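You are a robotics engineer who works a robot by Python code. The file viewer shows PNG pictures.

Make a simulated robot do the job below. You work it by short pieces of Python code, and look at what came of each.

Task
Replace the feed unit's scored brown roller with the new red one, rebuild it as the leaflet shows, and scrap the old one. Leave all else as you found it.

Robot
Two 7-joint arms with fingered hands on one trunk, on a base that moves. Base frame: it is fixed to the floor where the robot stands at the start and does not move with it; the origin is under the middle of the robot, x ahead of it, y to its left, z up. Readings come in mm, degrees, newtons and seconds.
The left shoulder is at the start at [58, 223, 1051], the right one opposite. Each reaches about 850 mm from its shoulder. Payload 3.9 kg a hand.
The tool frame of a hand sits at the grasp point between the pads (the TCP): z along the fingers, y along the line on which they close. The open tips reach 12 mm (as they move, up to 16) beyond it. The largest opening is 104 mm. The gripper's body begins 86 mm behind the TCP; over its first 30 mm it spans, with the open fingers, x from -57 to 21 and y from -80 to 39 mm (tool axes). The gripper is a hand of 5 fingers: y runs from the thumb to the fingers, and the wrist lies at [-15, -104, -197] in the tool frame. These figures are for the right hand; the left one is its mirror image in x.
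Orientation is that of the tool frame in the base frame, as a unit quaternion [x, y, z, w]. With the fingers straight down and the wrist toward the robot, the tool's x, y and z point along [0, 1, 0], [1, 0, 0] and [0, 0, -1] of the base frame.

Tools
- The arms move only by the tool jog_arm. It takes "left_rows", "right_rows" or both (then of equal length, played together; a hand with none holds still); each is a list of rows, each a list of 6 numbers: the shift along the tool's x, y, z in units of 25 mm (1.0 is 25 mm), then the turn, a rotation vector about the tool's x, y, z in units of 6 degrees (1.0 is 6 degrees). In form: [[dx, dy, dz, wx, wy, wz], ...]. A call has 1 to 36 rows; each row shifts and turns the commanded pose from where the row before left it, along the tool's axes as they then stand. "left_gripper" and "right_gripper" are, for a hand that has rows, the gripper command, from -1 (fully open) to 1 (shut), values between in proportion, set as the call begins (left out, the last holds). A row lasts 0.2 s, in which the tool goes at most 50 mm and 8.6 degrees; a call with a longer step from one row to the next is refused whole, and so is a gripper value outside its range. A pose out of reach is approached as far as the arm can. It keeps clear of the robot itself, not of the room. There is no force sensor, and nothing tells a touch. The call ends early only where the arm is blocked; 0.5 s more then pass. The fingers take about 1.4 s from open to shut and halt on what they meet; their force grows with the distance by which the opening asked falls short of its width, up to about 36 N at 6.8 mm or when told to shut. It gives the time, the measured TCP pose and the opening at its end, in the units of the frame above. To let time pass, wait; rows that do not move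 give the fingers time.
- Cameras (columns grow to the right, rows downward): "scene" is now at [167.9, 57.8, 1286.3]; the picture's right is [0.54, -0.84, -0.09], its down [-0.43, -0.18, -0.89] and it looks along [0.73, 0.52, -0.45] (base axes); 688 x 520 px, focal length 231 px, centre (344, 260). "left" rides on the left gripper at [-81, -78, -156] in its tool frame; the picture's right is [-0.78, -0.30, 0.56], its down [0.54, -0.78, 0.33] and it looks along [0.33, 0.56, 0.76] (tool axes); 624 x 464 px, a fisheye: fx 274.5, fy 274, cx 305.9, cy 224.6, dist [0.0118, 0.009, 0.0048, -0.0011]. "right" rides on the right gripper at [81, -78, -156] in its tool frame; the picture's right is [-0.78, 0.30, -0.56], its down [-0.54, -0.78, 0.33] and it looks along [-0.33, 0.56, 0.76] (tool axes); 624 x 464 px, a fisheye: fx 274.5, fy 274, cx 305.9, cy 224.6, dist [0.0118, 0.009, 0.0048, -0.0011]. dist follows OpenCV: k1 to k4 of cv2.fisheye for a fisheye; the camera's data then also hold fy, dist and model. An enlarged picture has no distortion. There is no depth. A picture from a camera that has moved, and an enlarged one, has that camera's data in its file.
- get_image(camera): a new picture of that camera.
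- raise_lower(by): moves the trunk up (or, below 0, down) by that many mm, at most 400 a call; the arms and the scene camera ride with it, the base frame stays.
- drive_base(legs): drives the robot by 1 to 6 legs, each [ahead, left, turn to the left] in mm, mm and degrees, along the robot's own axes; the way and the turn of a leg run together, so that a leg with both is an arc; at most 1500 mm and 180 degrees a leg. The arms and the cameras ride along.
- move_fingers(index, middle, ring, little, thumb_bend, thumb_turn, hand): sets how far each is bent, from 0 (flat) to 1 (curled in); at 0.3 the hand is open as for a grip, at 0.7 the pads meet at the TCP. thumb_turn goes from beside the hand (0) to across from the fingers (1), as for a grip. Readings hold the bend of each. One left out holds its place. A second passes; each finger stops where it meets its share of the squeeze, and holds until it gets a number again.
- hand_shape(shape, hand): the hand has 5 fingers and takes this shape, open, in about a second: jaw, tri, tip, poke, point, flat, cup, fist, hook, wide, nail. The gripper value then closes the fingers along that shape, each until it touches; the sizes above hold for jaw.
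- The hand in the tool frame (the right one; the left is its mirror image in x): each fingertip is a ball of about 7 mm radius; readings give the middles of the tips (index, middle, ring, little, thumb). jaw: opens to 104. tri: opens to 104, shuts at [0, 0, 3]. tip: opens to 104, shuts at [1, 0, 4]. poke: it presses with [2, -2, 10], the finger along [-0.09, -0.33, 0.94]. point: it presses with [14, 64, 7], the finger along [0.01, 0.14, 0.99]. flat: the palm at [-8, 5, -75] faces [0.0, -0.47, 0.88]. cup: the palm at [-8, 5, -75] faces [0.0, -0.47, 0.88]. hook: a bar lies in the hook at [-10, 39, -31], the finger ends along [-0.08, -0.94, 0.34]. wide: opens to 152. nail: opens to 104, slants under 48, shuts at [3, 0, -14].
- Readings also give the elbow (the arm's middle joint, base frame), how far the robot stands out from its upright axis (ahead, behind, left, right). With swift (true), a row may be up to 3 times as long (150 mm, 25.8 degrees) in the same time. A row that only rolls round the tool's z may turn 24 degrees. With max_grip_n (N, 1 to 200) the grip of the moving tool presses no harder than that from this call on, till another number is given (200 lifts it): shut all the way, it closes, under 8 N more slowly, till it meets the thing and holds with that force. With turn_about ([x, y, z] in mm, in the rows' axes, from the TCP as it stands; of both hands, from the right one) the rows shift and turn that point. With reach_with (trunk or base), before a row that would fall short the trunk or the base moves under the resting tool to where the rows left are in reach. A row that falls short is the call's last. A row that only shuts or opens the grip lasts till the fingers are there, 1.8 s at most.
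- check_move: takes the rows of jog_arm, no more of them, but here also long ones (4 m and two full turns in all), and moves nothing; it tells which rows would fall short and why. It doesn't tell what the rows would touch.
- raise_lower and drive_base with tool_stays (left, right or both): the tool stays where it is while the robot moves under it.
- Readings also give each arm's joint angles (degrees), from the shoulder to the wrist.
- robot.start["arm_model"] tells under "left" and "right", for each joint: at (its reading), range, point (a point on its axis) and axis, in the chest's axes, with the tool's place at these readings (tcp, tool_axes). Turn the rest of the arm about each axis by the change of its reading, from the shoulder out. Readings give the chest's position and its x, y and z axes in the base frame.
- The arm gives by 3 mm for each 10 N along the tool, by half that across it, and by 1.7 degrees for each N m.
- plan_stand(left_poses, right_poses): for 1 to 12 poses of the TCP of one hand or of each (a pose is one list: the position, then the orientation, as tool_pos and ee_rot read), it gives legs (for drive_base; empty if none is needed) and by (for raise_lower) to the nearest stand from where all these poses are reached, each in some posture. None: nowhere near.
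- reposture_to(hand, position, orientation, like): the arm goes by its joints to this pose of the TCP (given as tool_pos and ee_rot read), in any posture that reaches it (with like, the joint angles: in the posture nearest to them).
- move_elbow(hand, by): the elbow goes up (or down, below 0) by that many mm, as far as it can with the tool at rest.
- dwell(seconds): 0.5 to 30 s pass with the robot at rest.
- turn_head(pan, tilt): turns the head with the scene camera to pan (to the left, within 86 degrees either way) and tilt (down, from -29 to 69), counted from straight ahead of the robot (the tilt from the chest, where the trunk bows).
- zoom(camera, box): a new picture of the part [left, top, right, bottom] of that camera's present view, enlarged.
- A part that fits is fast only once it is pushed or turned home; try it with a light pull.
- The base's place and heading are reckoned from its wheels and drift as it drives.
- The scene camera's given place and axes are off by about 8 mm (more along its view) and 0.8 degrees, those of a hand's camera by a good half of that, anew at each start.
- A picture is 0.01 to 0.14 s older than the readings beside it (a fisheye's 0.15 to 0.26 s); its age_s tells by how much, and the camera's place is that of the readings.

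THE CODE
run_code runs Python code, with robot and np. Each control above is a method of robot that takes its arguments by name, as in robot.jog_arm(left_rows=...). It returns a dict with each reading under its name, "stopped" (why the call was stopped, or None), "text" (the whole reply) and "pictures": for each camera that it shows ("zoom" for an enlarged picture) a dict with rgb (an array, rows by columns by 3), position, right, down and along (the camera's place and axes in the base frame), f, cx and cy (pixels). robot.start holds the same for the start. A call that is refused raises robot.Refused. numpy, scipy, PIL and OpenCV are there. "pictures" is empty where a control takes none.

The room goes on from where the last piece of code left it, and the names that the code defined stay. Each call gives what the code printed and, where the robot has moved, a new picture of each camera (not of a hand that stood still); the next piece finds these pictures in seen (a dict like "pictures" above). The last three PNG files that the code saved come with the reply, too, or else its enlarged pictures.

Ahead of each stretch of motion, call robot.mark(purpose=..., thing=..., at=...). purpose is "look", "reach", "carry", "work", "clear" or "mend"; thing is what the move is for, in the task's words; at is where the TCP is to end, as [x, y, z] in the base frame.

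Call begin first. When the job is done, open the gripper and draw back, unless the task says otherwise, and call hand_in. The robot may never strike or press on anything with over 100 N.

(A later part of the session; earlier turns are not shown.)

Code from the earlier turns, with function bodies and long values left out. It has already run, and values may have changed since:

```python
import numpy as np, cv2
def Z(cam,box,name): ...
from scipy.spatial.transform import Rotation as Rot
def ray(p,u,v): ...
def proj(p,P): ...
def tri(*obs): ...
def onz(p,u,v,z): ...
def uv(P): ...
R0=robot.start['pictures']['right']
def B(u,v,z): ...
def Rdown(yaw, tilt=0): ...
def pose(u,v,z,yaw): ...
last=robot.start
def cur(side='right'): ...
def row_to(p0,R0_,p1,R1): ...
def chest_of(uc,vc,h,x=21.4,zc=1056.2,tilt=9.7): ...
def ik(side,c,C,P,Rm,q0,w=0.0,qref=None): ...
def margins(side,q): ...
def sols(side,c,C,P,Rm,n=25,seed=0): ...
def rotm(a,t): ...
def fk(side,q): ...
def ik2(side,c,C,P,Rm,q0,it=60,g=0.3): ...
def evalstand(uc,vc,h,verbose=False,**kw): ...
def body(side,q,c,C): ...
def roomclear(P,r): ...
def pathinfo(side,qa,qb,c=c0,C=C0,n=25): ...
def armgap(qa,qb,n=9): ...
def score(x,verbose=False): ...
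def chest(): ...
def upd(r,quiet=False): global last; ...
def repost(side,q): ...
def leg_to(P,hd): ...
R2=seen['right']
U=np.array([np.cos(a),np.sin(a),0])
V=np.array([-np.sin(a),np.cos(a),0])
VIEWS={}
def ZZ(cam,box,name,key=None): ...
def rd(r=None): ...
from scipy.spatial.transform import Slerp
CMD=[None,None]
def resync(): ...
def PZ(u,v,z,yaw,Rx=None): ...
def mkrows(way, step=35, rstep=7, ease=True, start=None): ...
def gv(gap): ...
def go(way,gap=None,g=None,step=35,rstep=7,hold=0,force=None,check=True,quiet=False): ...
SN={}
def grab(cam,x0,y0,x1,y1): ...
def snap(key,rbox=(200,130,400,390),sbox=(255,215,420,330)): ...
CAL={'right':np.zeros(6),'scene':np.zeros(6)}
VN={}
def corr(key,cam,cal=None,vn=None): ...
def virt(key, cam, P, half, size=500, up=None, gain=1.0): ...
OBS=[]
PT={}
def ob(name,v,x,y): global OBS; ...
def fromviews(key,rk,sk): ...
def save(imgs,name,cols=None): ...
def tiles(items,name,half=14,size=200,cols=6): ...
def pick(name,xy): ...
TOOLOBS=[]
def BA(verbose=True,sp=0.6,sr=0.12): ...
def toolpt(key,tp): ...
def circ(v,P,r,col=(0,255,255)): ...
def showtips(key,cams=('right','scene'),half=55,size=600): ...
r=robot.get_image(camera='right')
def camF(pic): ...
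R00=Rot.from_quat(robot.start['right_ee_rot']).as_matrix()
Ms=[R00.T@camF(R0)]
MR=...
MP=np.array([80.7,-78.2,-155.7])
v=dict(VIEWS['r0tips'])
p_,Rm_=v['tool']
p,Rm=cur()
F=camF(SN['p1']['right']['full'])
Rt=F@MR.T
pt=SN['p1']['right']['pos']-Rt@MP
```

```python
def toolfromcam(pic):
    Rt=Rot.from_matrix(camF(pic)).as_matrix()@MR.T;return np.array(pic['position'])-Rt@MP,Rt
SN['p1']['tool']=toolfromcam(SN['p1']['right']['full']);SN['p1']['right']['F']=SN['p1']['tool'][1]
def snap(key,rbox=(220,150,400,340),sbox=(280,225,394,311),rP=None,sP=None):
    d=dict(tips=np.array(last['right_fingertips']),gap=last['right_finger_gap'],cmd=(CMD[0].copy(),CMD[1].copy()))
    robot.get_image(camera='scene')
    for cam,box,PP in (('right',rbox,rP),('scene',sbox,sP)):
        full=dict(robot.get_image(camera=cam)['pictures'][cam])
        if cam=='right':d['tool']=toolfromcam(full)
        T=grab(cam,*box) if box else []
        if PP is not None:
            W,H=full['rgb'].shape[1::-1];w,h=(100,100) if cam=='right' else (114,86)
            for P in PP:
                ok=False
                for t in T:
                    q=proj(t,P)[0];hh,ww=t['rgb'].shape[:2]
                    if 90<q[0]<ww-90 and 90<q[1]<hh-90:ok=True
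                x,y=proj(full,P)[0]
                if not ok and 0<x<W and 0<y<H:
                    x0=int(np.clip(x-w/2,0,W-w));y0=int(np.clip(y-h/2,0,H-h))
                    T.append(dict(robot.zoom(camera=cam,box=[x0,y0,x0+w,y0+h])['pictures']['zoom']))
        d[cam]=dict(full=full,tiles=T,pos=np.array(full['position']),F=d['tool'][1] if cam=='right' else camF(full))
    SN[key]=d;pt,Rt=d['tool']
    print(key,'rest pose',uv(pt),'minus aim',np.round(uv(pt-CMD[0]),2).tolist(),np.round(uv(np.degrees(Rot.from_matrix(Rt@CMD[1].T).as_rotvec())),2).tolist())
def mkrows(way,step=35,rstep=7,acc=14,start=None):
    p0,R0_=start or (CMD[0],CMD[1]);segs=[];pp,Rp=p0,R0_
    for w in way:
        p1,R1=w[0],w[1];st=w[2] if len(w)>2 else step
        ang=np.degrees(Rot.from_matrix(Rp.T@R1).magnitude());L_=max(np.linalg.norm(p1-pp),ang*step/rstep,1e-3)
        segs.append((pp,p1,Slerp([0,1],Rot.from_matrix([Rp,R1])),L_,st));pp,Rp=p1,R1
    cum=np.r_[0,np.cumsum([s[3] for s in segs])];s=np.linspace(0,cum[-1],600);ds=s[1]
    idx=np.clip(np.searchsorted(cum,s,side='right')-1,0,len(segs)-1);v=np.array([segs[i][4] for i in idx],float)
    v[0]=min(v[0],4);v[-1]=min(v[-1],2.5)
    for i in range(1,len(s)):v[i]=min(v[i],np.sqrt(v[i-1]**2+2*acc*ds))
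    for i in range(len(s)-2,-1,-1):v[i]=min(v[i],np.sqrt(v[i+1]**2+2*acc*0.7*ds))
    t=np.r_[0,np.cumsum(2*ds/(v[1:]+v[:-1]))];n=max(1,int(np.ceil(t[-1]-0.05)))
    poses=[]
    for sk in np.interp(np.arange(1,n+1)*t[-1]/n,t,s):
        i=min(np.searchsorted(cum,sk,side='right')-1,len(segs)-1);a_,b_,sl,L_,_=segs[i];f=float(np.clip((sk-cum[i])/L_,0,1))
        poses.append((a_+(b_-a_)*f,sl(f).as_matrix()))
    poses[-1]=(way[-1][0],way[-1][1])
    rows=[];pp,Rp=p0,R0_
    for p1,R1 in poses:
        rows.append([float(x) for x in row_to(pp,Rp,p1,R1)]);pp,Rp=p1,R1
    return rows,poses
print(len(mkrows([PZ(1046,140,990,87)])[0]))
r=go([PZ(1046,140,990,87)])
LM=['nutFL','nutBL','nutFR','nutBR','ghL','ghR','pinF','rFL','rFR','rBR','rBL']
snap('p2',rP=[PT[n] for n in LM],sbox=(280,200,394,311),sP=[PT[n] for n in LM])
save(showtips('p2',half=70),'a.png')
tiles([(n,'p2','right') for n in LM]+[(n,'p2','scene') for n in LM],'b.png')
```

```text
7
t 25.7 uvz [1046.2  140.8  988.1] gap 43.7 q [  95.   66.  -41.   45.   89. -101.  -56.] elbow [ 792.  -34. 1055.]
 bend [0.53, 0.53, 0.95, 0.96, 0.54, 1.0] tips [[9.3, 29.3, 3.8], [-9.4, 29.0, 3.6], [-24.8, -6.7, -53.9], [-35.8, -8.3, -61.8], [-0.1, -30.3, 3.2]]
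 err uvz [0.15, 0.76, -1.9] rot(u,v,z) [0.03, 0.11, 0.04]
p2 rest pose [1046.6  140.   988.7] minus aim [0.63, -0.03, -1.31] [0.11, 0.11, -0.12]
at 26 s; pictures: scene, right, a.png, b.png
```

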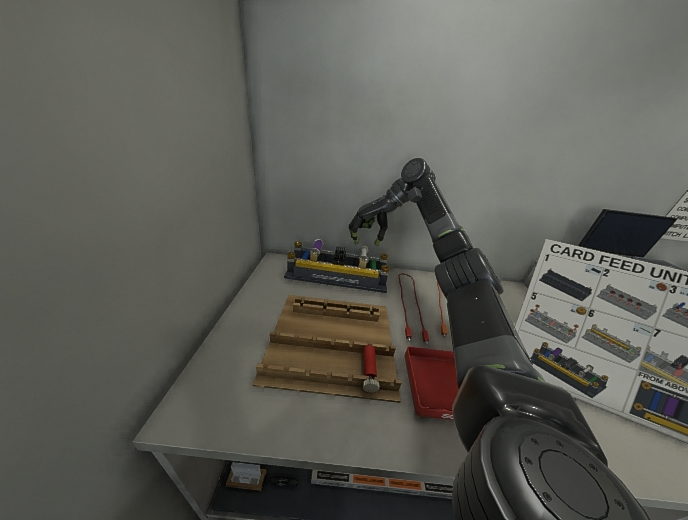

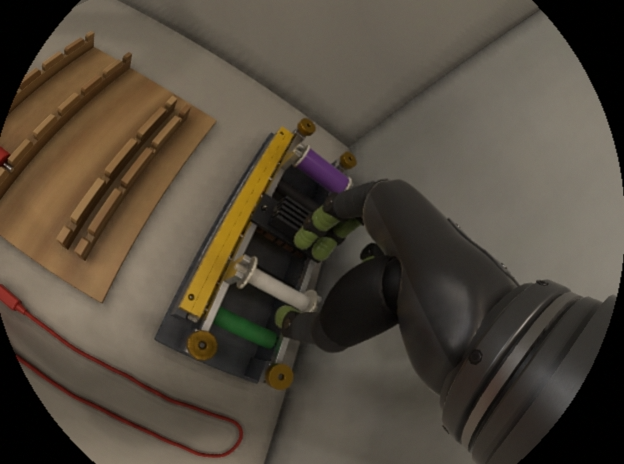

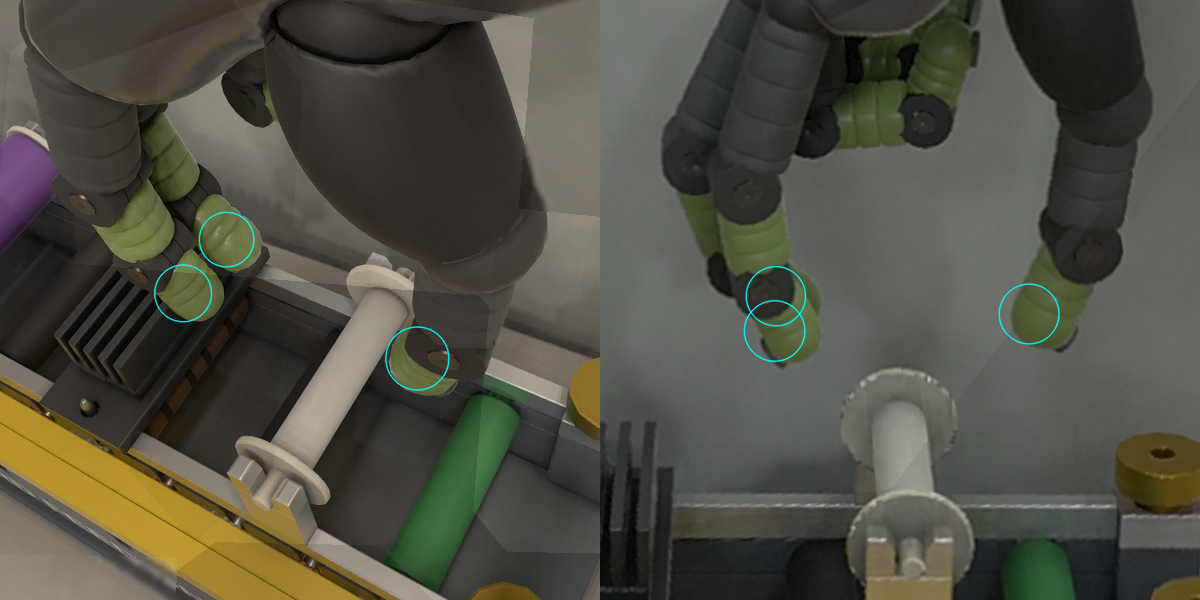

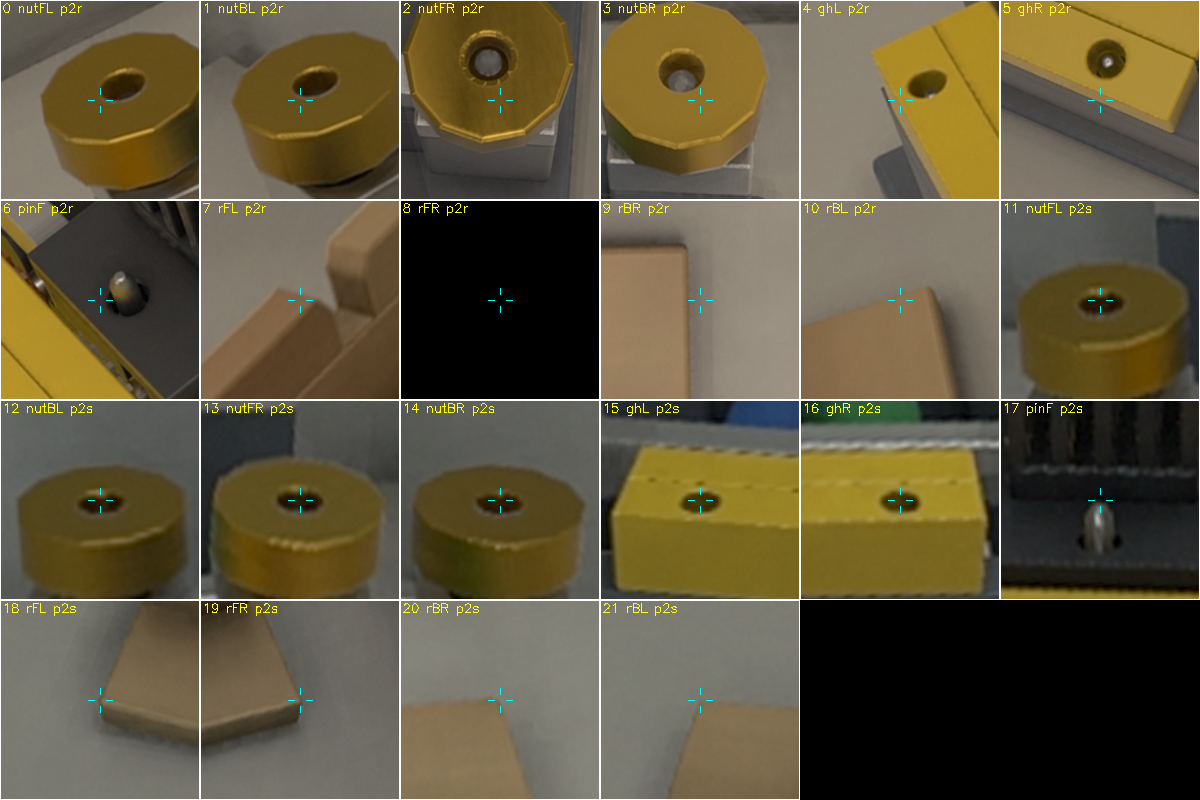

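```python
vt=showtips('p2',half=70)
pick('b.png',[(123,85),(315,83),(488,60),(682,73),(927,84),(1106,59),(120,275),(279,288),(687,245),(932,286),(1101,303),(101,501),(299,500),(499,501),(700,502),(900,501),(1099,502),(102,702),(298,703),(499,699),(701,702)])
def tob(v,i,x,y,sg=1.0):
    o,d=ray(v,x,y);TOOLOBS.append((v['key'],v['cam'],v['Rc'].T@d,SN[v['key']]['tips'][i],sg))
tob(vt[0],0,196,297);tob(vt[0],1,235,245);tob(vt[0],4,421,362)
tob(vt[1],0,793-600,337);tob(vt[1],1,794-600,298);tob(vt[1],4,1045-600,318)
BA()
for k,v in VN.items():print(k,np.round(v,2).tolist())
save(showtips('p2',half=70),'a.png')
```

```text
cost 86.6 right [2.6, 2.65, -2.5, 0.3, -0.6, 0.17] sd [0.95, 0.68, 0.97, 0.11, 0.14, 0.18]
scene [-0.48, 1.37, -3.68, 0.3, -0.6, 0.75]
  ghL [1002.9  331.3  914.3] [1.2 1.2 1.1]
  ghR [991.9 107.8 914.3] [1.  0.8 1.1]
  nutBL [1103.8  360.   925.8] [1.4 1.4 1.1]
  nutBR [1089.6   70.   925.7] [1.3 0.9 1.1]
  nutFL [1027.6  363.3  925.6] [1.2 1.3 1.1]
  nutFR [1012.9   73.9  925.7] [1.1 0.8 1.1]
  pinF [1020.4  218.3  923.9] [1.1 0.9 1.1]
  rBL [920.9 344.6 853.8] [1.2 1.2 1.2]
  rBR [919.5  69.1 853.8] [1.  0.7 1.2]
  rFL [661.  344.1 853.9] [1.4 1.4 1.2]
  rFR [660.3  70.2 853.8] [1.2 1.  1.2]
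worst [('rFL', 'p2', 'r', 4.27), ('tool', 'p2', 'r', 1.3), ('rBR', 'p1', 'r', 0.74), ('nutBR', 'p1', 'r', 0.7), ('tool', 'p2', 's', 0.68), ('rBR', 'p2', 'r', 0.61)]
('p0', 'right') [-0.21, -0.69, 0.52, 0.2, -0.07, 0.11]
('p0', 'scene') [-0.17, -0.12, -0.13, 0.01, -0.01, -0.01]
('p1', 'right') [1.37, 1.51, -1.81, -0.07, 0.11, 0.07]
('p1', 'scene') [0.11, 0.19, -0.22, 0.02, 0.0, 0.02]
('p2', 'right') [-0.81, -0.35, 0.59, -0.13, -0.28, -0.39]
('p2', 'scene') [0.03, -0.07, 0.36, 0.01, 0.01, -0.0]
at 26 s; pictures: a.png
```

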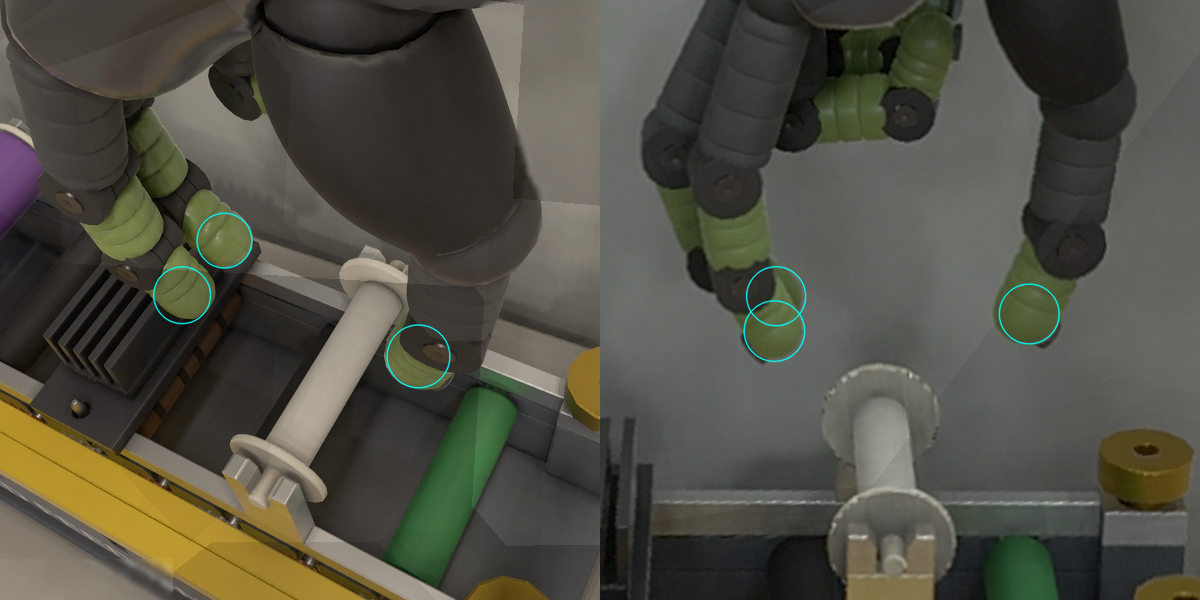

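```python
OBS=[o for o in OBS if o[:3] not in (('rFL','p2','right'),)]
BA()
for k,v in VN.items():print(k,np.round(v,2).tolist())
```

```text
cost 30.2 right [1.48, 2.5, -3.23, 0.3, -0.19, 0.13] sd [0.93, 0.67, 0.95, 0.1, 0.13, 0.18]
scene [-2.47, -1.75, -5.08, 0.0, -0.45, 0.7]
  ghL [1001.5  331.3  914.4] [1.2 1.2 1.1]
  ghR [990.9 107.8 914.4] [1.  0.7 1.1]
  nutBL [1101.9  359.6  925.7] [1.4 1.4 1. ]
  nutBR [1088.3   70.   925.6] [1.3 0.9 1. ]
  nutFL [1026.2  363.3  925.6] [1.2 1.3 1. ]
  nutFR [1012.    73.8  925.6] [1.1 0.8 1. ]
  pinF [1019.3  218.3  923.9] [1.1 0.9 1. ]
  rBL [918.9 344.5 854.6] [1.1 1.2 1.2]
  rBR [917.8  69.1 854.5] [1.  0.7 1.2]
  rFL [660.  345.3 854.6] [1.4 1.4 1.2]
  rFR [659.   70.5 854.5] [1.2 1.  1.2]
worst [('tool', 'p2', 'r', 1.27), ('tool', 'p2', 's', 0.67), ('tool', 'p2', 's', 0.55), ('rBR', 'p2', 'r', 0.49), ('rBR', 'p1', 'r', 0.48), ('tool', 'p2', 'r', 0.43)]
('p0', 'right') [-0.07, -0.7, 0.91, 0.12, -0.15, 0.11]
('p0', 'scene') [-0.17, -0.1, -0.12, 0.0, -0.01, -0.01]
('p1', 'right') [1.09, 1.58, -1.95, -0.02, -0.0, 0.05]
('p1', 'scene') [0.11, 0.2, -0.21, 0.01, 0.01, 0.01]
('p2', 'right') [-0.89, -0.4, 0.27, -0.24, 0.04, -0.26]
('p2', 'scene') [0.03, -0.06, 0.37, 0.01, 0.02, -0.0]
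at 26 s; pictures: none, as the robot has not moved
```

```python
BA(verbose=False,sp=1.0,sr=0.18)
def setunit():
    global UC,UY,UA,UB
    n=np.array([PT[k] for k in ('nutFL','nutBL','nutFR','nutBR')]);UC=n.mean(0);UC[2]=0
    UB=(n[0]+n[1]-n[2]-n[3]);UB[2]=0;UB/=np.linalg.norm(UB);UA=np.cross(UB,[0,0,1.]);UY=np.degrees(np.arctan2(UA@V,UA@U))
    print('unit centre',uv(UC),'yaw',round(UY,2))
def UF(a_,b_,z):return UC+UA*a_+UB*b_+np.array([0,0,z])
def ab(P):return np.array([(P-UC)@UA,(P-UC)@UB,P[2]])
setunit()
for n in PT:print(n,ab(PT[n]))
print(CAL,{k:np.round(v,2).tolist() for k,v in VN.items()})
vA=virt('p2','right',UF(-10,-75,915),105,(1200,1000));save([vA],'a.png')
vB=virt('p2','right',UF(-15,70,915),85,(1000,900));save([vB],'b.png')
vC=virt('p2','scene',UF(0,0,905),175,(1400,640));save([vC],'c.png')
```

```text
unit centre [1056.5  216.6    0. ] yaw -2.69
nutFL [-37.9 144.8 925.9]
nutBL [ 37.9 144.7 926. ]
nutFR [ -38.1 -144.7  926. ]
nutBR [  38.1 -144.8  926. ]
ghL [-61.  111.7 914.8]
ghR [ -60.9 -111.8  914.8]
pinF [-37.8  -0.1 924.3]
rFL [-402.4  109.3  855.1]
rFR [-390.1 -164.9  855.1]
rBR [-132.  -153.9  855. ]
rBL [-144.   120.9  855.1]
{'right': array([ 1.4,  2.5, -3.3,  0.3, -0.1,  0.1]), 'scene': array([-1.7, -1.9, -4.9, -0. , -0.5,  0.7])} {('p0', 'right'): [0.02, -0.89, 0.97, 0.1, -0.2, 0.11], ('p0', 'scene'): [-0.26, -0.14, -0.25, 0.02, -0.02, -0.01], ('p1', 'right'): [1.33, 1.56, -2.11, -0.03, 0.03, 0.07], ('p1', 'scene'): [0.07, 0.28, -0.3, 0.02, 0.0, 0.01], ('p2', 'right'): [-1.26, -0.49, 0.5, -0.3, 0.01, -0.29], ('p2', 'scene'): [0.13, -0.07, 0.67, 0.02, 0.05, 0.0]}
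at 26 s; pictures: a.png, b.png, c.png
```

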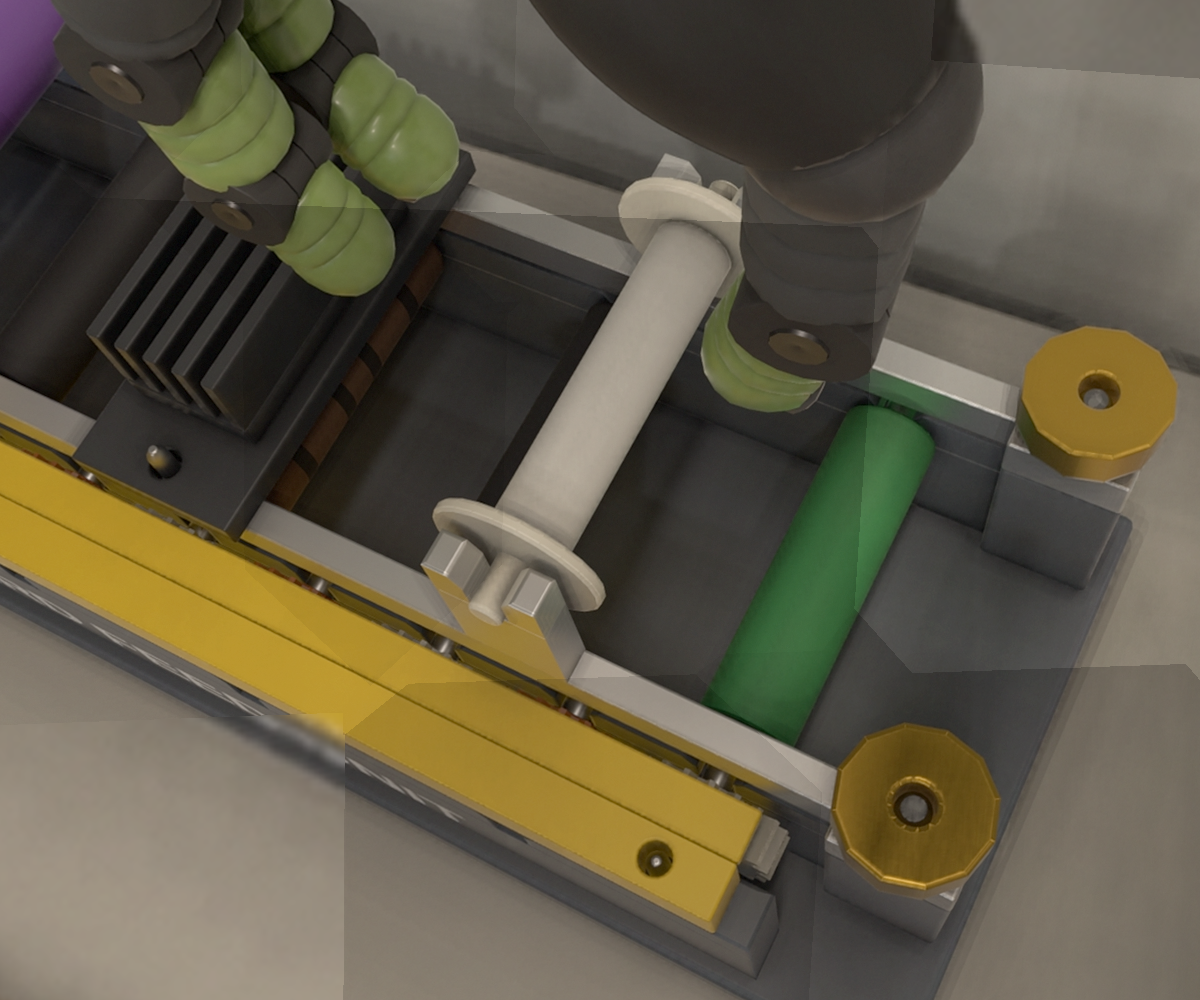

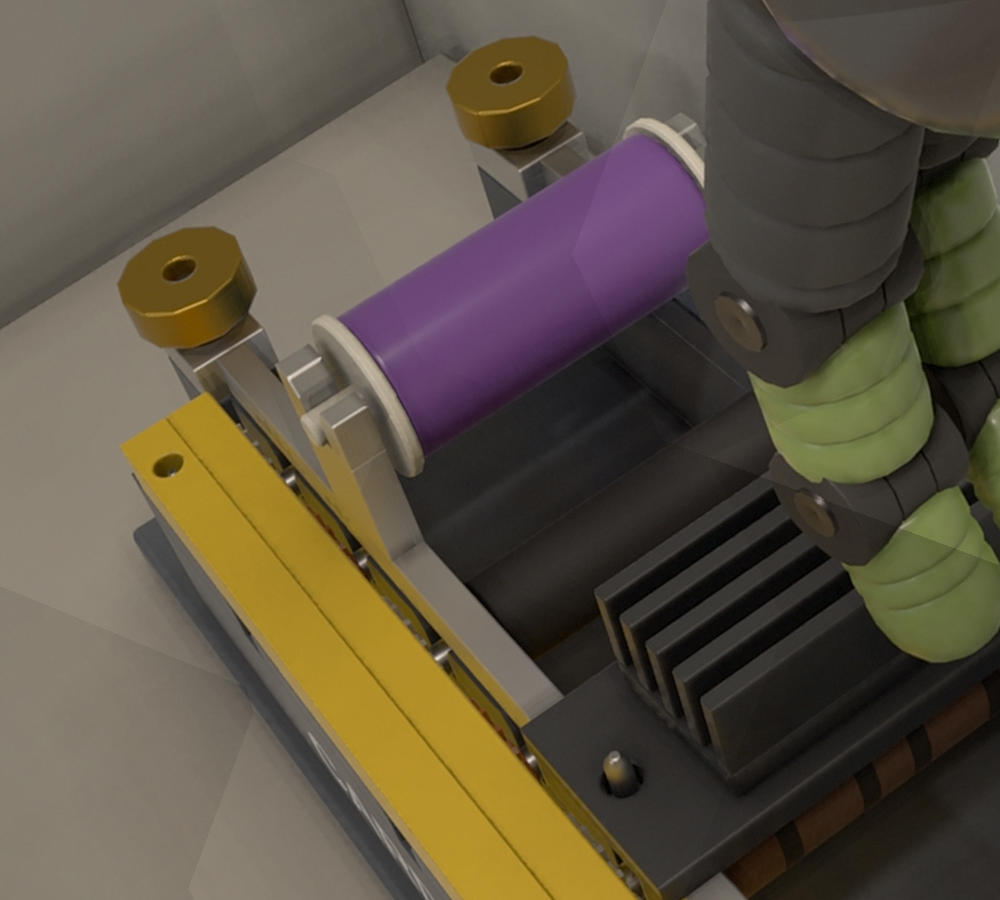

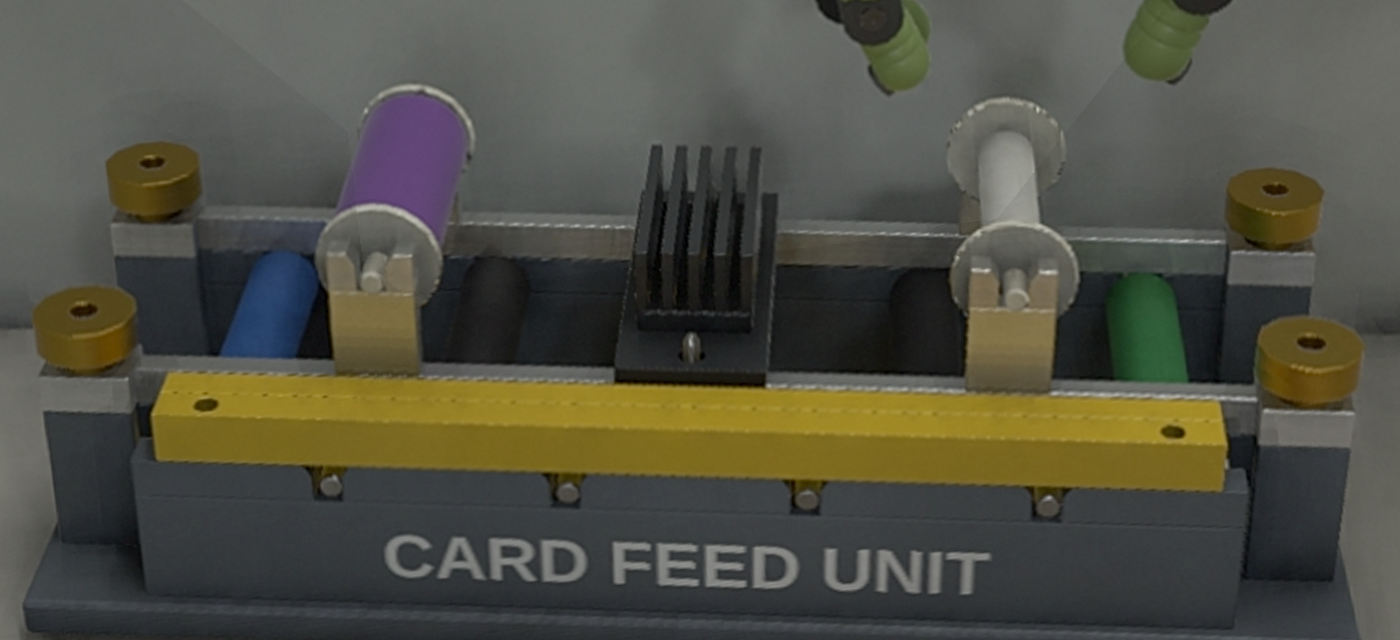

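```python
def T2(n,*o):
    X,e=tri(*o);print(n,ab(X),e.round(1));return X
def onpl(v,x,y,axis,val):
    o,d=ray(v,x,y);o_=ab(o);d_=np.array([d@UA,d@UB,d[2]]);return o_+d_*(val-o_[axis])/d_[axis]
T2('w axle',(vA,484,608),(vC,1016,298));T2('fork TL',(vA,422,566),(vC,971,268));T2('fork TR',(vA,538,620),(vC,1058,272));T2('fork base',(vA,568,680),(vC,1051,391))
T2('p axle',(vB,313,430),(vC,371,279))
T2('head FL',(vA,74,458),(vC,617,371));T2('head FR',(vA,224,530),(vC,766,377));T2('head BR',(vA,470,153),(vC,778,194));T2('fin FL',(vA,87,332),(vC,637,250));T2('fin FR',(vA,212,390),(vC,758,254));T2('fin base FR',(vA,250,440),(vC,752,333))
T2('g FR',(vA,714,925),(vC,1226,448));T2('g BR',(vA,762,808),(vC,1220,403));T2('g FL',(vB,122,446),(vC,153,419));T2('g BL',(vB,208,393),(vC,165,374))
T2('blk FR',(vA,950,903),(vC,1354,416));T2('tower',(vA,934,940),(vC,1333,579));T2('frontwall top R',(vA,750,950),(vC,1247,489))
print('g bottom',onpl(vC,1222,490,0,-65.5),'blk bottom',onpl(vC,1351,447,0,-47),'bar top back edge',onpl(vA,585,650,2,913))
print('fin back',onpl(vC,762,148,2,941),'idler axles',[onpl(vC,x,y,0,-65.5) for x,y in [(330,486),(568,492),(807,498),(1048,506)]])
print('nut side',onpl(vC,1310,373,0,-50),onpl(vC,1310,403,0,-50),[onpl(vA,x,y,2,926) for x,y in [(833,803),(1000,808)]])
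print('flange',[onpl(vC,x,y,0,-32) for x,y in [(951,280),(1080,280),(1016,222),(316,260),(443,260)]],'white body',[onpl(vC,x,y,0,0) for x,y in [(979,190),(1038,190),(345,190),(457,190)]])
print('flange a',[onpl(vA,x,y,2,935) for x,y in [(433,520),(441,500),(590,612),(604,592),(620,212),(632,185)]])
```

```text
w axle [-41.8 -75.2 938.2] [0.4 0.4]
fork TL [-41.4 -65.  945.3] [0.2 0.2]
fork TR [-41.2 -85.1 944.7] [0.3 0.3]
fork base [-40.8 -85.  912.4] [0.2 0.2]
p axle [-42.1  74.2 938.5] [0.3 0.3]
head FL [-44.3  17.3 917.1] [0.3 0.3]
head FR [-44.3 -17.5 916.8] [0.7 0.7]
head BR [ 44.2 -17.7 917.7] [0.2 0.2]
fin FL [-27.9  13.2 940.4] [0. 0.]
fin FR [-28.6 -15.  940.9] [0.5 0.5]
fin base FR [-28.  -13.4 919. ] [0.9 0.9]
g FR [ -65.6 -124.   913.7] [0.4 0.4]
g BR [ -46.2 -123.6  913.8] [0.4 0.4]
g FL [-65.5 123.4 913.7] [0.4 0.4]
g BL [-46.7 124.3 913.8] [0.2 0.2]
blk FR [ -46.1 -155.1  911.1] [0.1 0.1]
tower [ -44.7 -155.7  863.5] [0.1 0.1]
frontwall top R [ -65.4 -129.7  902.6] [0.3 0.3]
g bottom [ -65.5 -123.7  902.3] blk bottom [ -47.  -155.3  903. ] bar top back edge [-35.  -85.1 913. ]
fin back [ 24.6 -14.3 941. ] idler axles [array([-65.5,  83. , 896.1]), array([-65.5,  27.1, 896.4]), array([-65.5, -28.5, 896.7]), array([-65.5, -84.2, 896.4])]
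nut side [ -50.  -143.2  924.9] [ -50.  -144.1  916.8] [array([ -43. , -133.9,  926. ]), array([ -32.9, -156. ,  926. ])]
flange [array([-32. , -60.8, 936.7]), array([-32. , -90.8, 937.6]), array([-32. , -75.2, 952.6]), array([-32. ,  89.1, 937.7]), array([-32. ,  58.8, 938.6])] white body [array([  0. , -67.8, 943.7]), array([  0. , -82. , 944.1]), array([  0. ,  87.2, 939.4]), array([  0. ,  59.5, 940.2])]
flange a [array([-31.3, -58.4, 935. ]), array([-27.7, -57.8, 935. ]), array([-34.3, -89. , 935. ]), array([-30.5, -89.5, 935. ]), array([ 33.5, -58.8, 935. ]), array([ 39.4, -58.1, 935. ])]
at 26 s; pictures: none, as the robot has not moved
```

```python
def PU(a_,b_,z,yaw,tilt=0,roll=0):
    # tilt>0: thumb side lower (about tool x)
    return (UF(a_,b_,z),Rdown(yaw+UY)@Rot.from_euler('xy',[tilt,roll],degrees=True).as_matrix())
def truepose(key):
    p,Rm=SN[key]['tool'];n=VN.get((key,'right'),np.zeros(6))
    return p+n[:3],Rot.from_rotvec(np.radians(n[3:])).as_matrix()@Rm
def vec(d):return np.array([d@UA,d@UB,d[2]])
def offs(key):
    p,Rm=truepose(key);c=SN[key]['cmd'];d=vec(p-c[0]);r=vec(np.degrees(Rot.from_matrix(Rm@c[1].T).as_rotvec()))
    print(key,'true',ab(p),'true-aim',np.round(d,2).tolist(),'rot',np.round(r,2).tolist());return d,r
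SN['p1']['cmd']=PZ(905,95,1040,80)
offs('p1');offs('p2')
print(PU(0,0,0,0,20)[1][:,1])
vR=virt('p1','right',B(705,200,875),150,(1200,900));save([vR],'a.png')
vS=virt('p1','scene',B(705,205,875),160,(1300,700));save([vS],'b.png')
vT=virt('p0','right',B(705,200,875),150,(1200,900));save([vT],'c.png')
```

```text
p1 true [-143.3 -126.8 1038.2] true-aim [2.3, 1.72, -1.83] rot [-0.15, 0.34, -0.17]
p2 true [ -7.6 -77.  989.2] true-aim [-0.73, -0.04, -0.81] rot [-0.17, 0.22, -0.4]
[ 0.9  0.3 -0.3]
at 26 s; pictures: a.png, b.png, c.png
```

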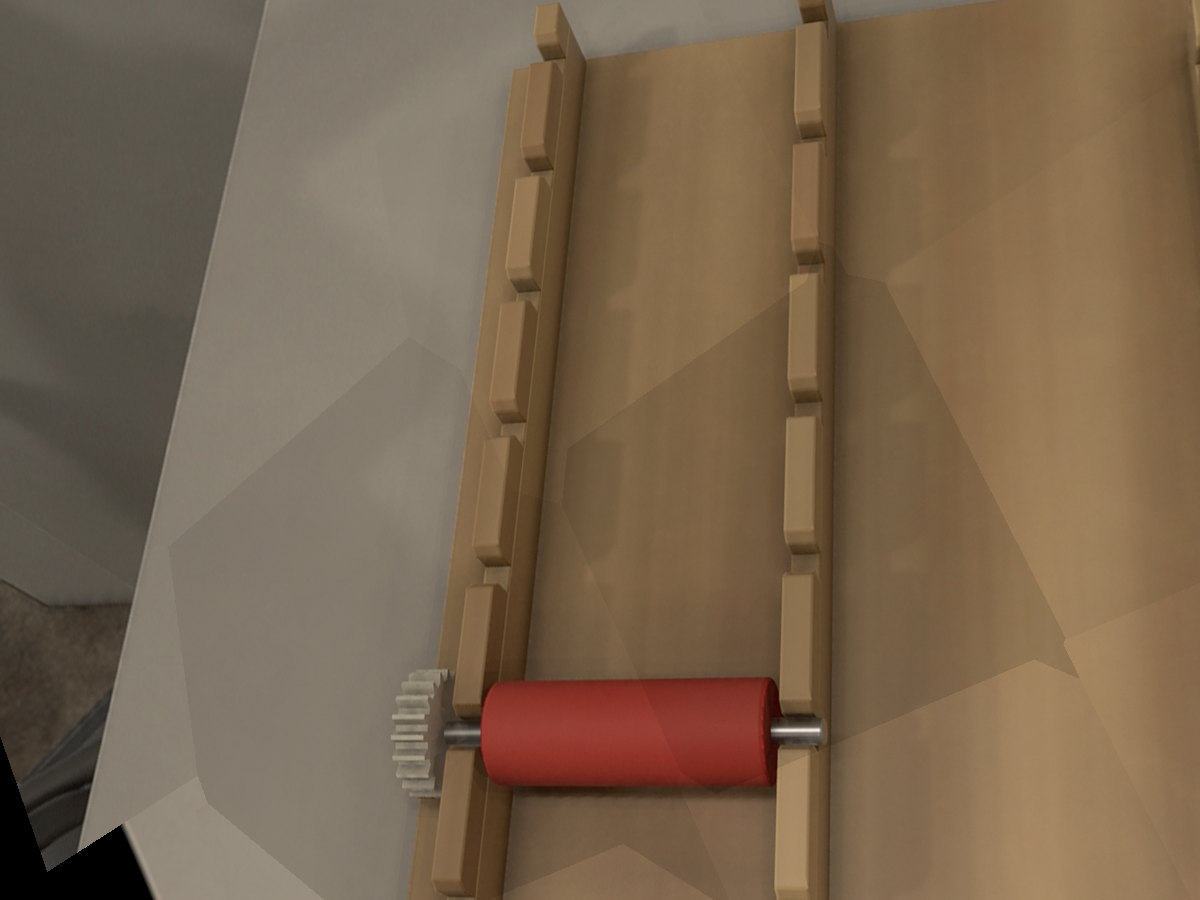

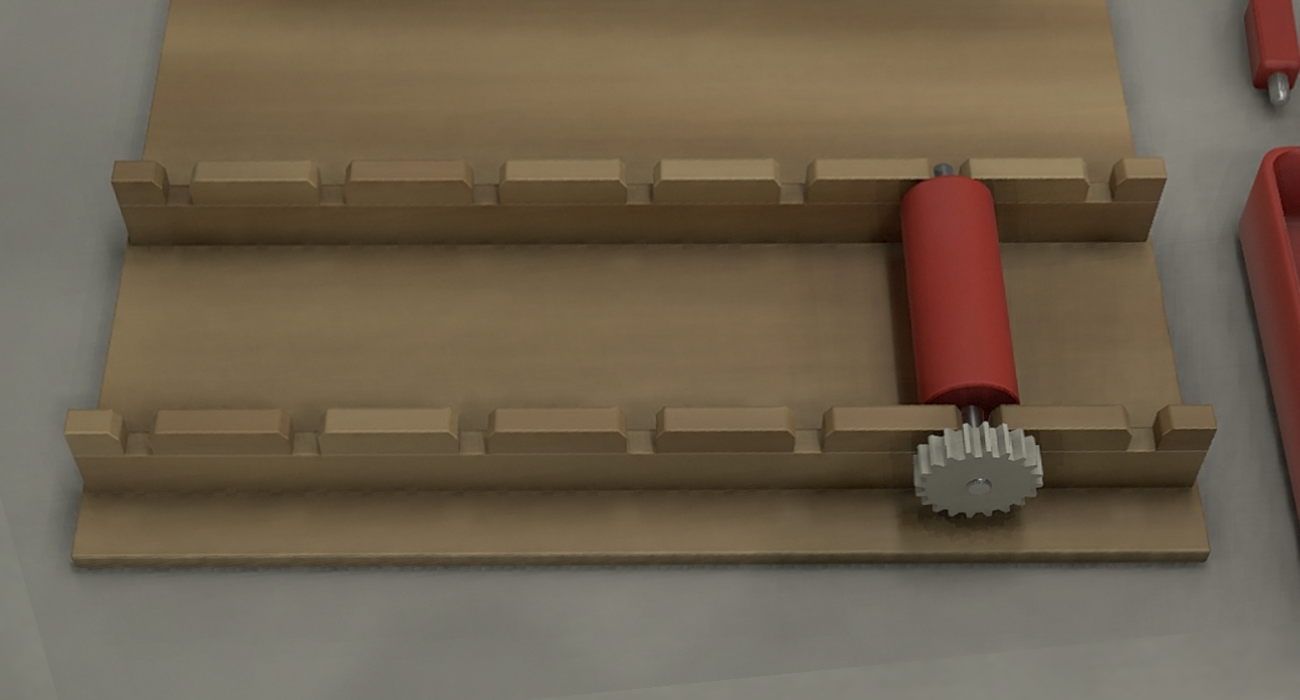

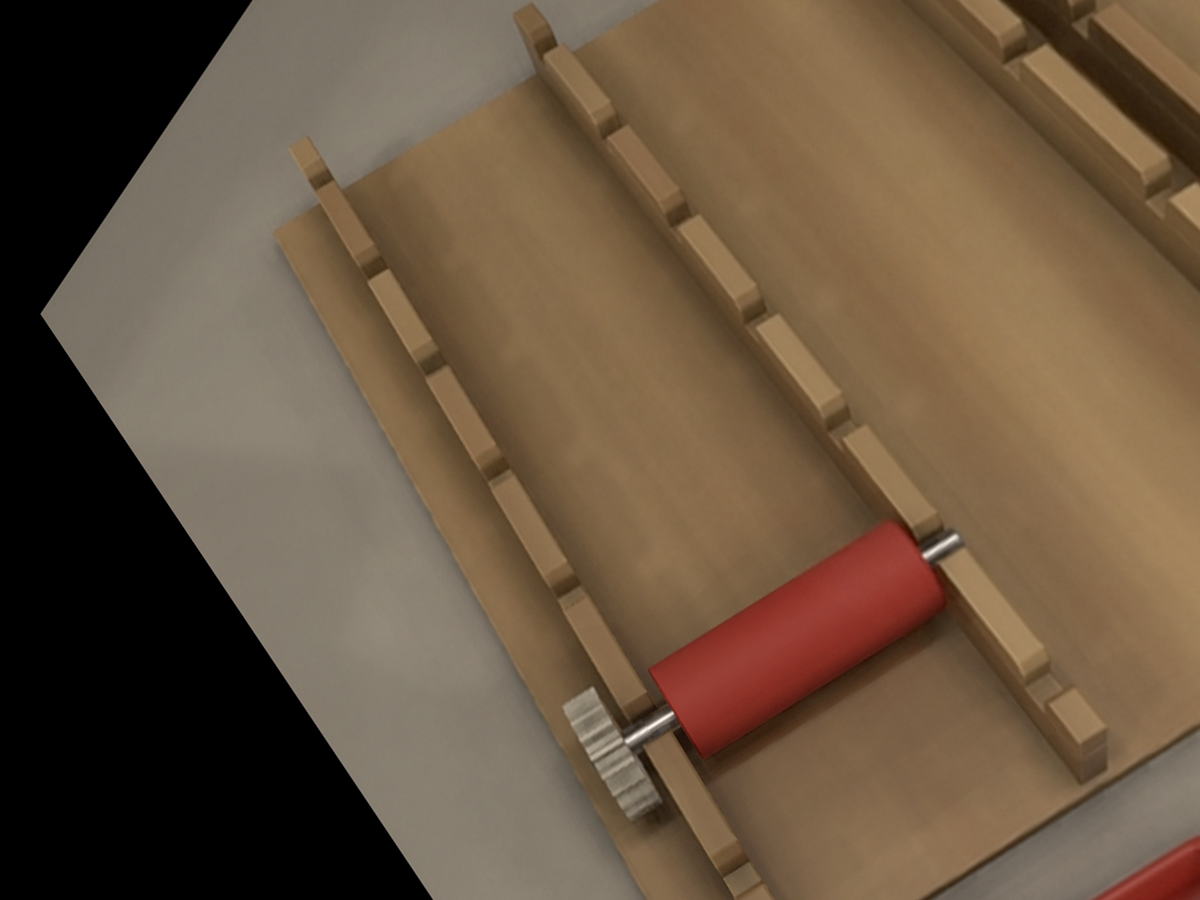

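```python
def T3(n,*o):
    X,e=tri(*o);print(n,uv(X),e.round(1));return X
T3('front rail L top back',(vS,68,409),(vR,558,3),(vT,308,137))
T3('back rail L top back',(vS,114,161),(vT,533,4))
T3('back rail R top back',(vS,1164,158),(vT,1107,730))
T3('red axle back',(vS,943,168),(vR,824,731),(vT,960,538))
for n in ('rFL','rFR','rBL','rBR'):print(n,uv(PT[n]))
print('front rail R',uv(onz(vS,1214,405,880)))
print('notch floors front',[uv(onz(vS,x,y,872)).round(1).tolist() for x,y in [(135,446),(304,446),(471,445),(640,445),(808,444),(1141,442)]])
print('notch floors back',[uv(onz(vS,x,y,872)).round(1).tolist() for x,y in [(179,195),(332,195),(485,195),(639,195),(793,194),(1100,192)]])
T3('notch4 back floor',(vS,793,194),(vR,803,563))
T3('notch4 front floor',(vS,808,444),(vR,495,576))
print('roller',[uv(onz(vR,x,y,875)).round(1).tolist() for x,y in [(620,680),(620,787),(490,683),(770,678),(420,670),(420,797)]],uv(onz(vS,978,487,875)))
print('roller ends',[uv(onz(vT,x,y,875)).round(1).tolist() for x,y in [(651,670),(704,757),(563,706),(594,687),(631,821),(660,804)]])
```

```text
front rail L top back [683.7 342.8 882.3] [0.2 0.3 0.1]
back rail L top back [761.1 343.2 881.7] [0.1 0.1]
back rail R top back [759.7  71.1 882.2] [0.1 0.1]
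red axle back [762.  127.5 876.1] [0.1 0.1 0.2]
rFL [659.7 344.6 855.1]
rFR [659.   70.2 855.1]
rBL [918.3 344.1 855.1]
rBR [917.4  69.  855. ]
front rail R [684.4  70.5 880. ]
notch floors front [[679.9, 328.7, 872.0], [679.6, 288.2, 872.0], [679.6, 248.2, 872.0], [679.2, 207.6, 872.0], [679.2, 167.3, 872.0], [679.1, 87.2, 872.0]]
notch floors back [[757.7, 327.8, 872.0], [757.4, 287.8, 872.0], [757.1, 247.7, 872.0], [756.8, 207.4, 872.0], [756.9, 167.0, 872.0], [756.9, 86.3, 872.0]]
notch4 back floor [756.  167.6 873.4] [0.5 0.5]
notch4 front floor [679.2 167.8 872.4] [0.6 0.6]
roller [[714.4, 140.2, 875.0], [716.1, 115.4, 875.0], [682.2, 140.1, 875.0], [749.5, 140.0, 875.0], [663.7, 143.7, 875.0], [667.8, 112.9, 875.0]] [665.  128.3 875. ]
roller ends [[686.8, 140.9, 875.0], [686.6, 116.0, 875.0], [665.2, 145.0, 875.0], [673.6, 144.9, 875.0], [665.6, 112.4, 875.0], [673.0, 112.1, 875.0]]
at 26 s; pictures: none, as the robot has not moved
```

```python
robot.mark(purpose='reach',thing='white spool',at=list(UF(0,-75,941)))
r=go([PU(0.7,-75,968,90.3),PU(0.7,-75,941.8,90.3)+(12,)],gap=32)
def quick(key,P,half=45,size=600,rP=None,sP=None,name='a.png',tips=True):
    snap(key,rbox=None,sbox=None,rP=[P]+list(rP or []),sP=[P]+list(sP or []))
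    vs=[virt(key,c,P,half,size) for c in ('right','scene')]
    save(vs,name);return vs
LU=['nutFL','nutBL','nutFR','nutBR','ghL','ghR','pinF']
vs=quick('w0',UF(0,-75,938),half=55,rP=[UF(-38,-75,938),UF(38,-75,938)]+[PT[n] for n in LU])
tiles([(n,'w0','right') for n in LU],'b.png',cols=7,size=180)
```

```text
t 27.0 uvz [1054.4  141.8  941.9] gap 30.3 q [ 88.  67. -42.  45.  93. -95. -60.] elbow [ 795.  -42. 1038.]
 bend [0.58, 0.58, 0.95, 0.96, 0.58, 1.0] tips [[8.2, 22.8, 3.8], [-8.8, 23.3, 4.0], [-24.8, -6.7, -53.9], [-38.0, -7.7, -61.7], [-0.4, -24.2, 2.8]]
 err uvz [0.74, 0.2, 0.1] rot(u,v,z) [0.25, 0.06, -0.09]
w0 rest pose [1055.3  141.   941.3] minus aim [1.66, -0.66, -0.5] [0.17, -0.05, -0.27]
at 27 s; pictures: scene, right, a.png, b.png
```

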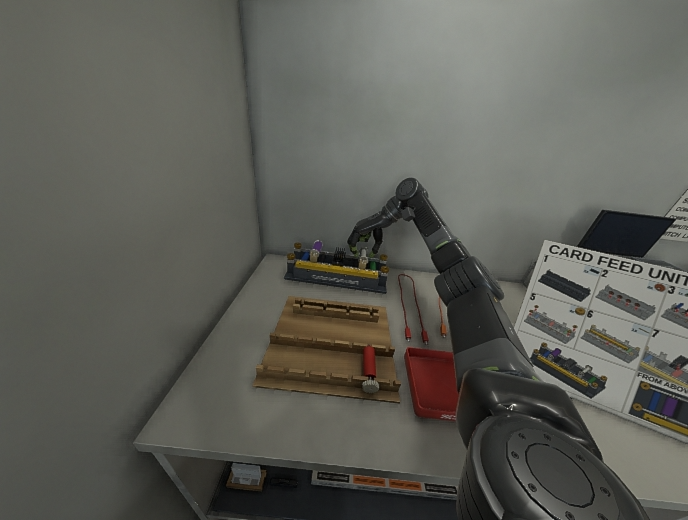

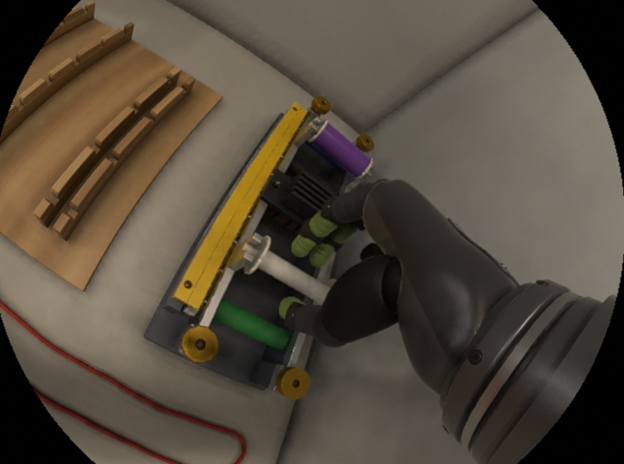

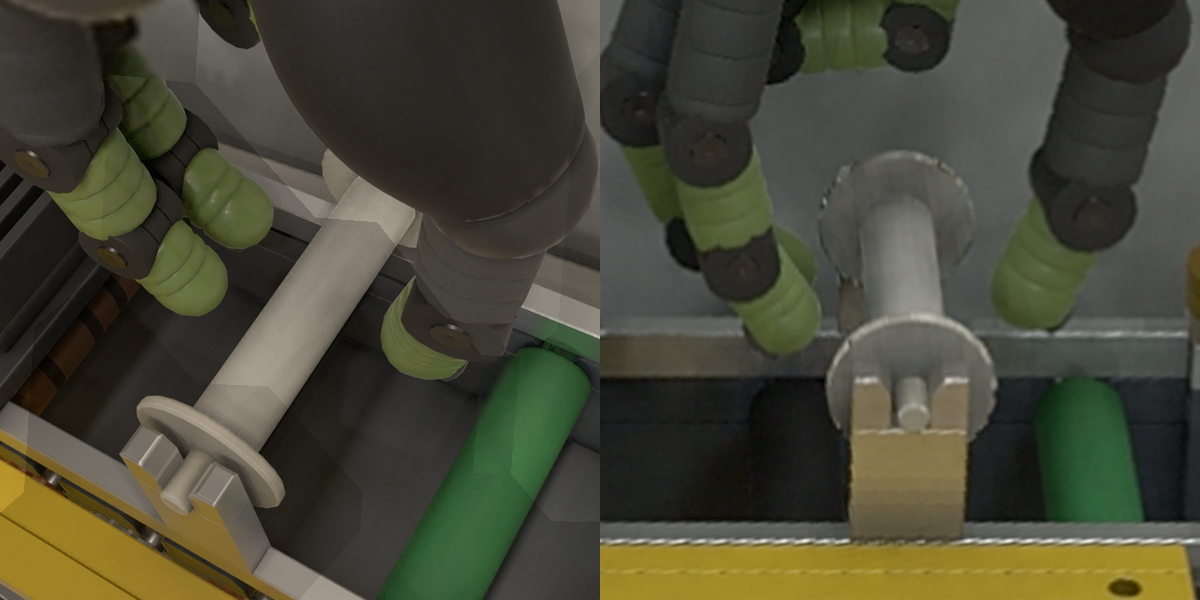

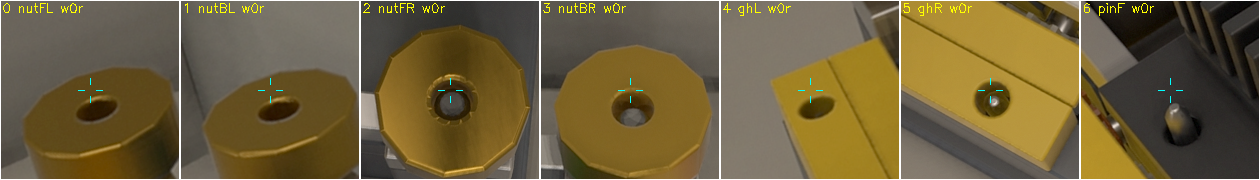

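```python
pick('b.png',[(96,109),(278,108),(452,100),(632,107),(817,107),(992,99),(1174,106)])
BA(verbose=False,sp=1.0,sr=0.18);setunit();print(CAL,np.round(VN[('w0','right')],2));offs('w0');offs('p2')
GR={}
def grip(force,rows=1):
    r=upd(robot.jog_arm(right_rows=[[0.]*6]*rows,right_gripper=1,max_grip_n=force));rd();return r
r=grip(10)
GR['white']=(CMD[0].copy(),CMD[1].copy())
vs=quick('w1',UF(0,-75,938),half=55,rP=[UF(-38,-75,938)])
```

```text
unit centre [1056.4  216.5    0. ] yaw -2.73
{'right': array([ 1.3,  2.3, -3.5,  0.3, -0.1,  0. ]), 'scene': array([-1.9, -1.3, -5.3, -0. , -0.5,  0.7])} [ 0.4  0.4  2.4 -0.   0.   0.1]
w0 true [  3.  -75.2 943.7] true-aim [2.18, -0.29, 1.94] rot [0.17, -0.01, -0.15]
p2 true [ -7.6 -77.1 988.4] true-aim [-0.86, -0.17, -1.64] rot [-0.17, 0.21, -0.46]
t 28.8 uvz [1054.2  141.4  942.3] gap 8.3 q [ 88.  67. -42.  45.  93. -95. -60.] elbow [ 790.  -41. 1036.]
 bend [0.66, 0.67, 0.99, 1.0, 0.66, 1.0] tips [[8.7, 11.4, 4.8], [-8.4, 10.4, 4.4], [-25.2, -7.1, -61.5], [-35.7, -7.9, -66.9], [-0.7, -13.2, 2.3]]
w1 rest pose [1054.9  143.1  941.8] minus aim [1.23, 1.51, 0.02] [0.25, -0.13, -0.19]
at 29 s; pictures: scene, right, a.png
```

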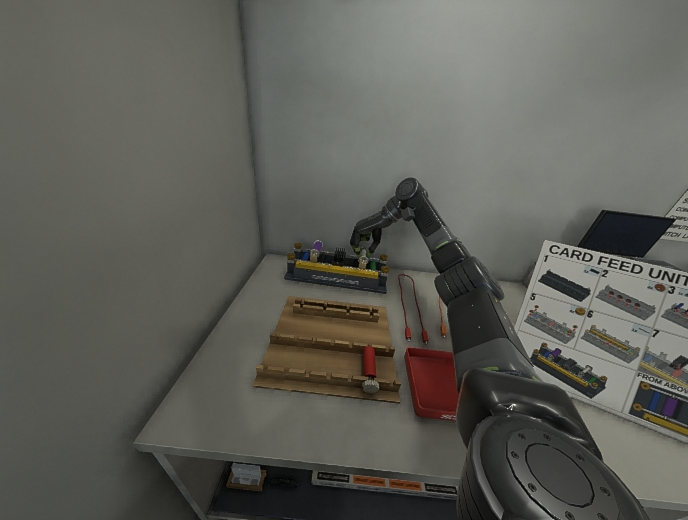

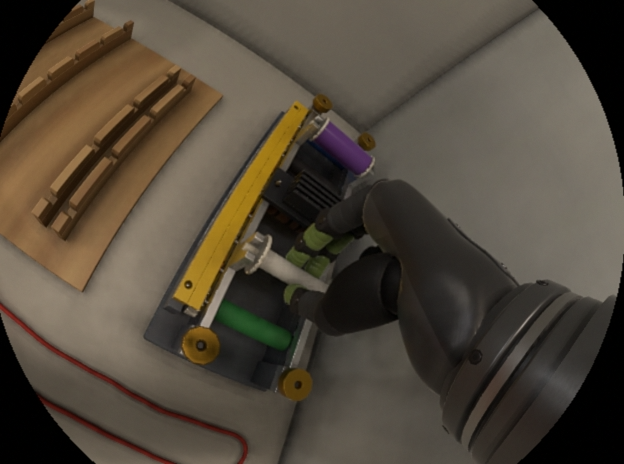

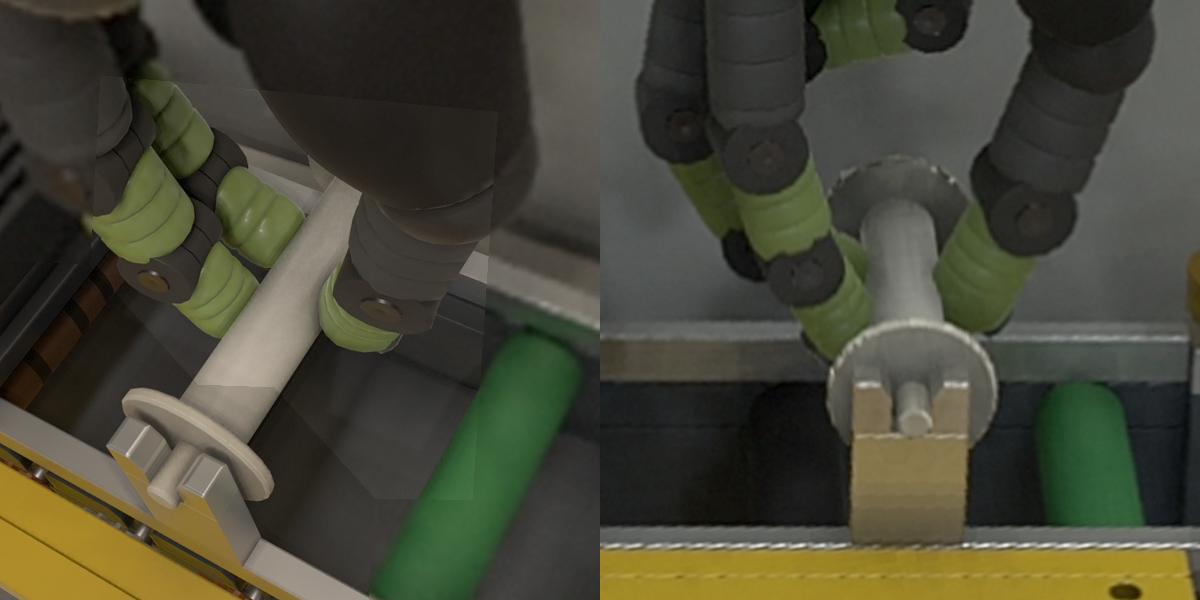

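```python
snap('w1',rbox=None,sbox=None,rP=[UF(0,-75,938),UF(-38,-75,938)]+[PT[n] for n in LU],sP=[UF(0,-75,938)]+[PT[n] for n in LU])
tiles([(n,'w1','right') for n in LU]+[(n,'w1','scene') for n in LU],'b.png',cols=7,size=180)
```

```text
w1 rest pose [1054.9  143.1  941.8] minus aim [1.23, 1.51, 0.02] [0.25, -0.13, -0.19]
at 29 s; pictures: b.png
```

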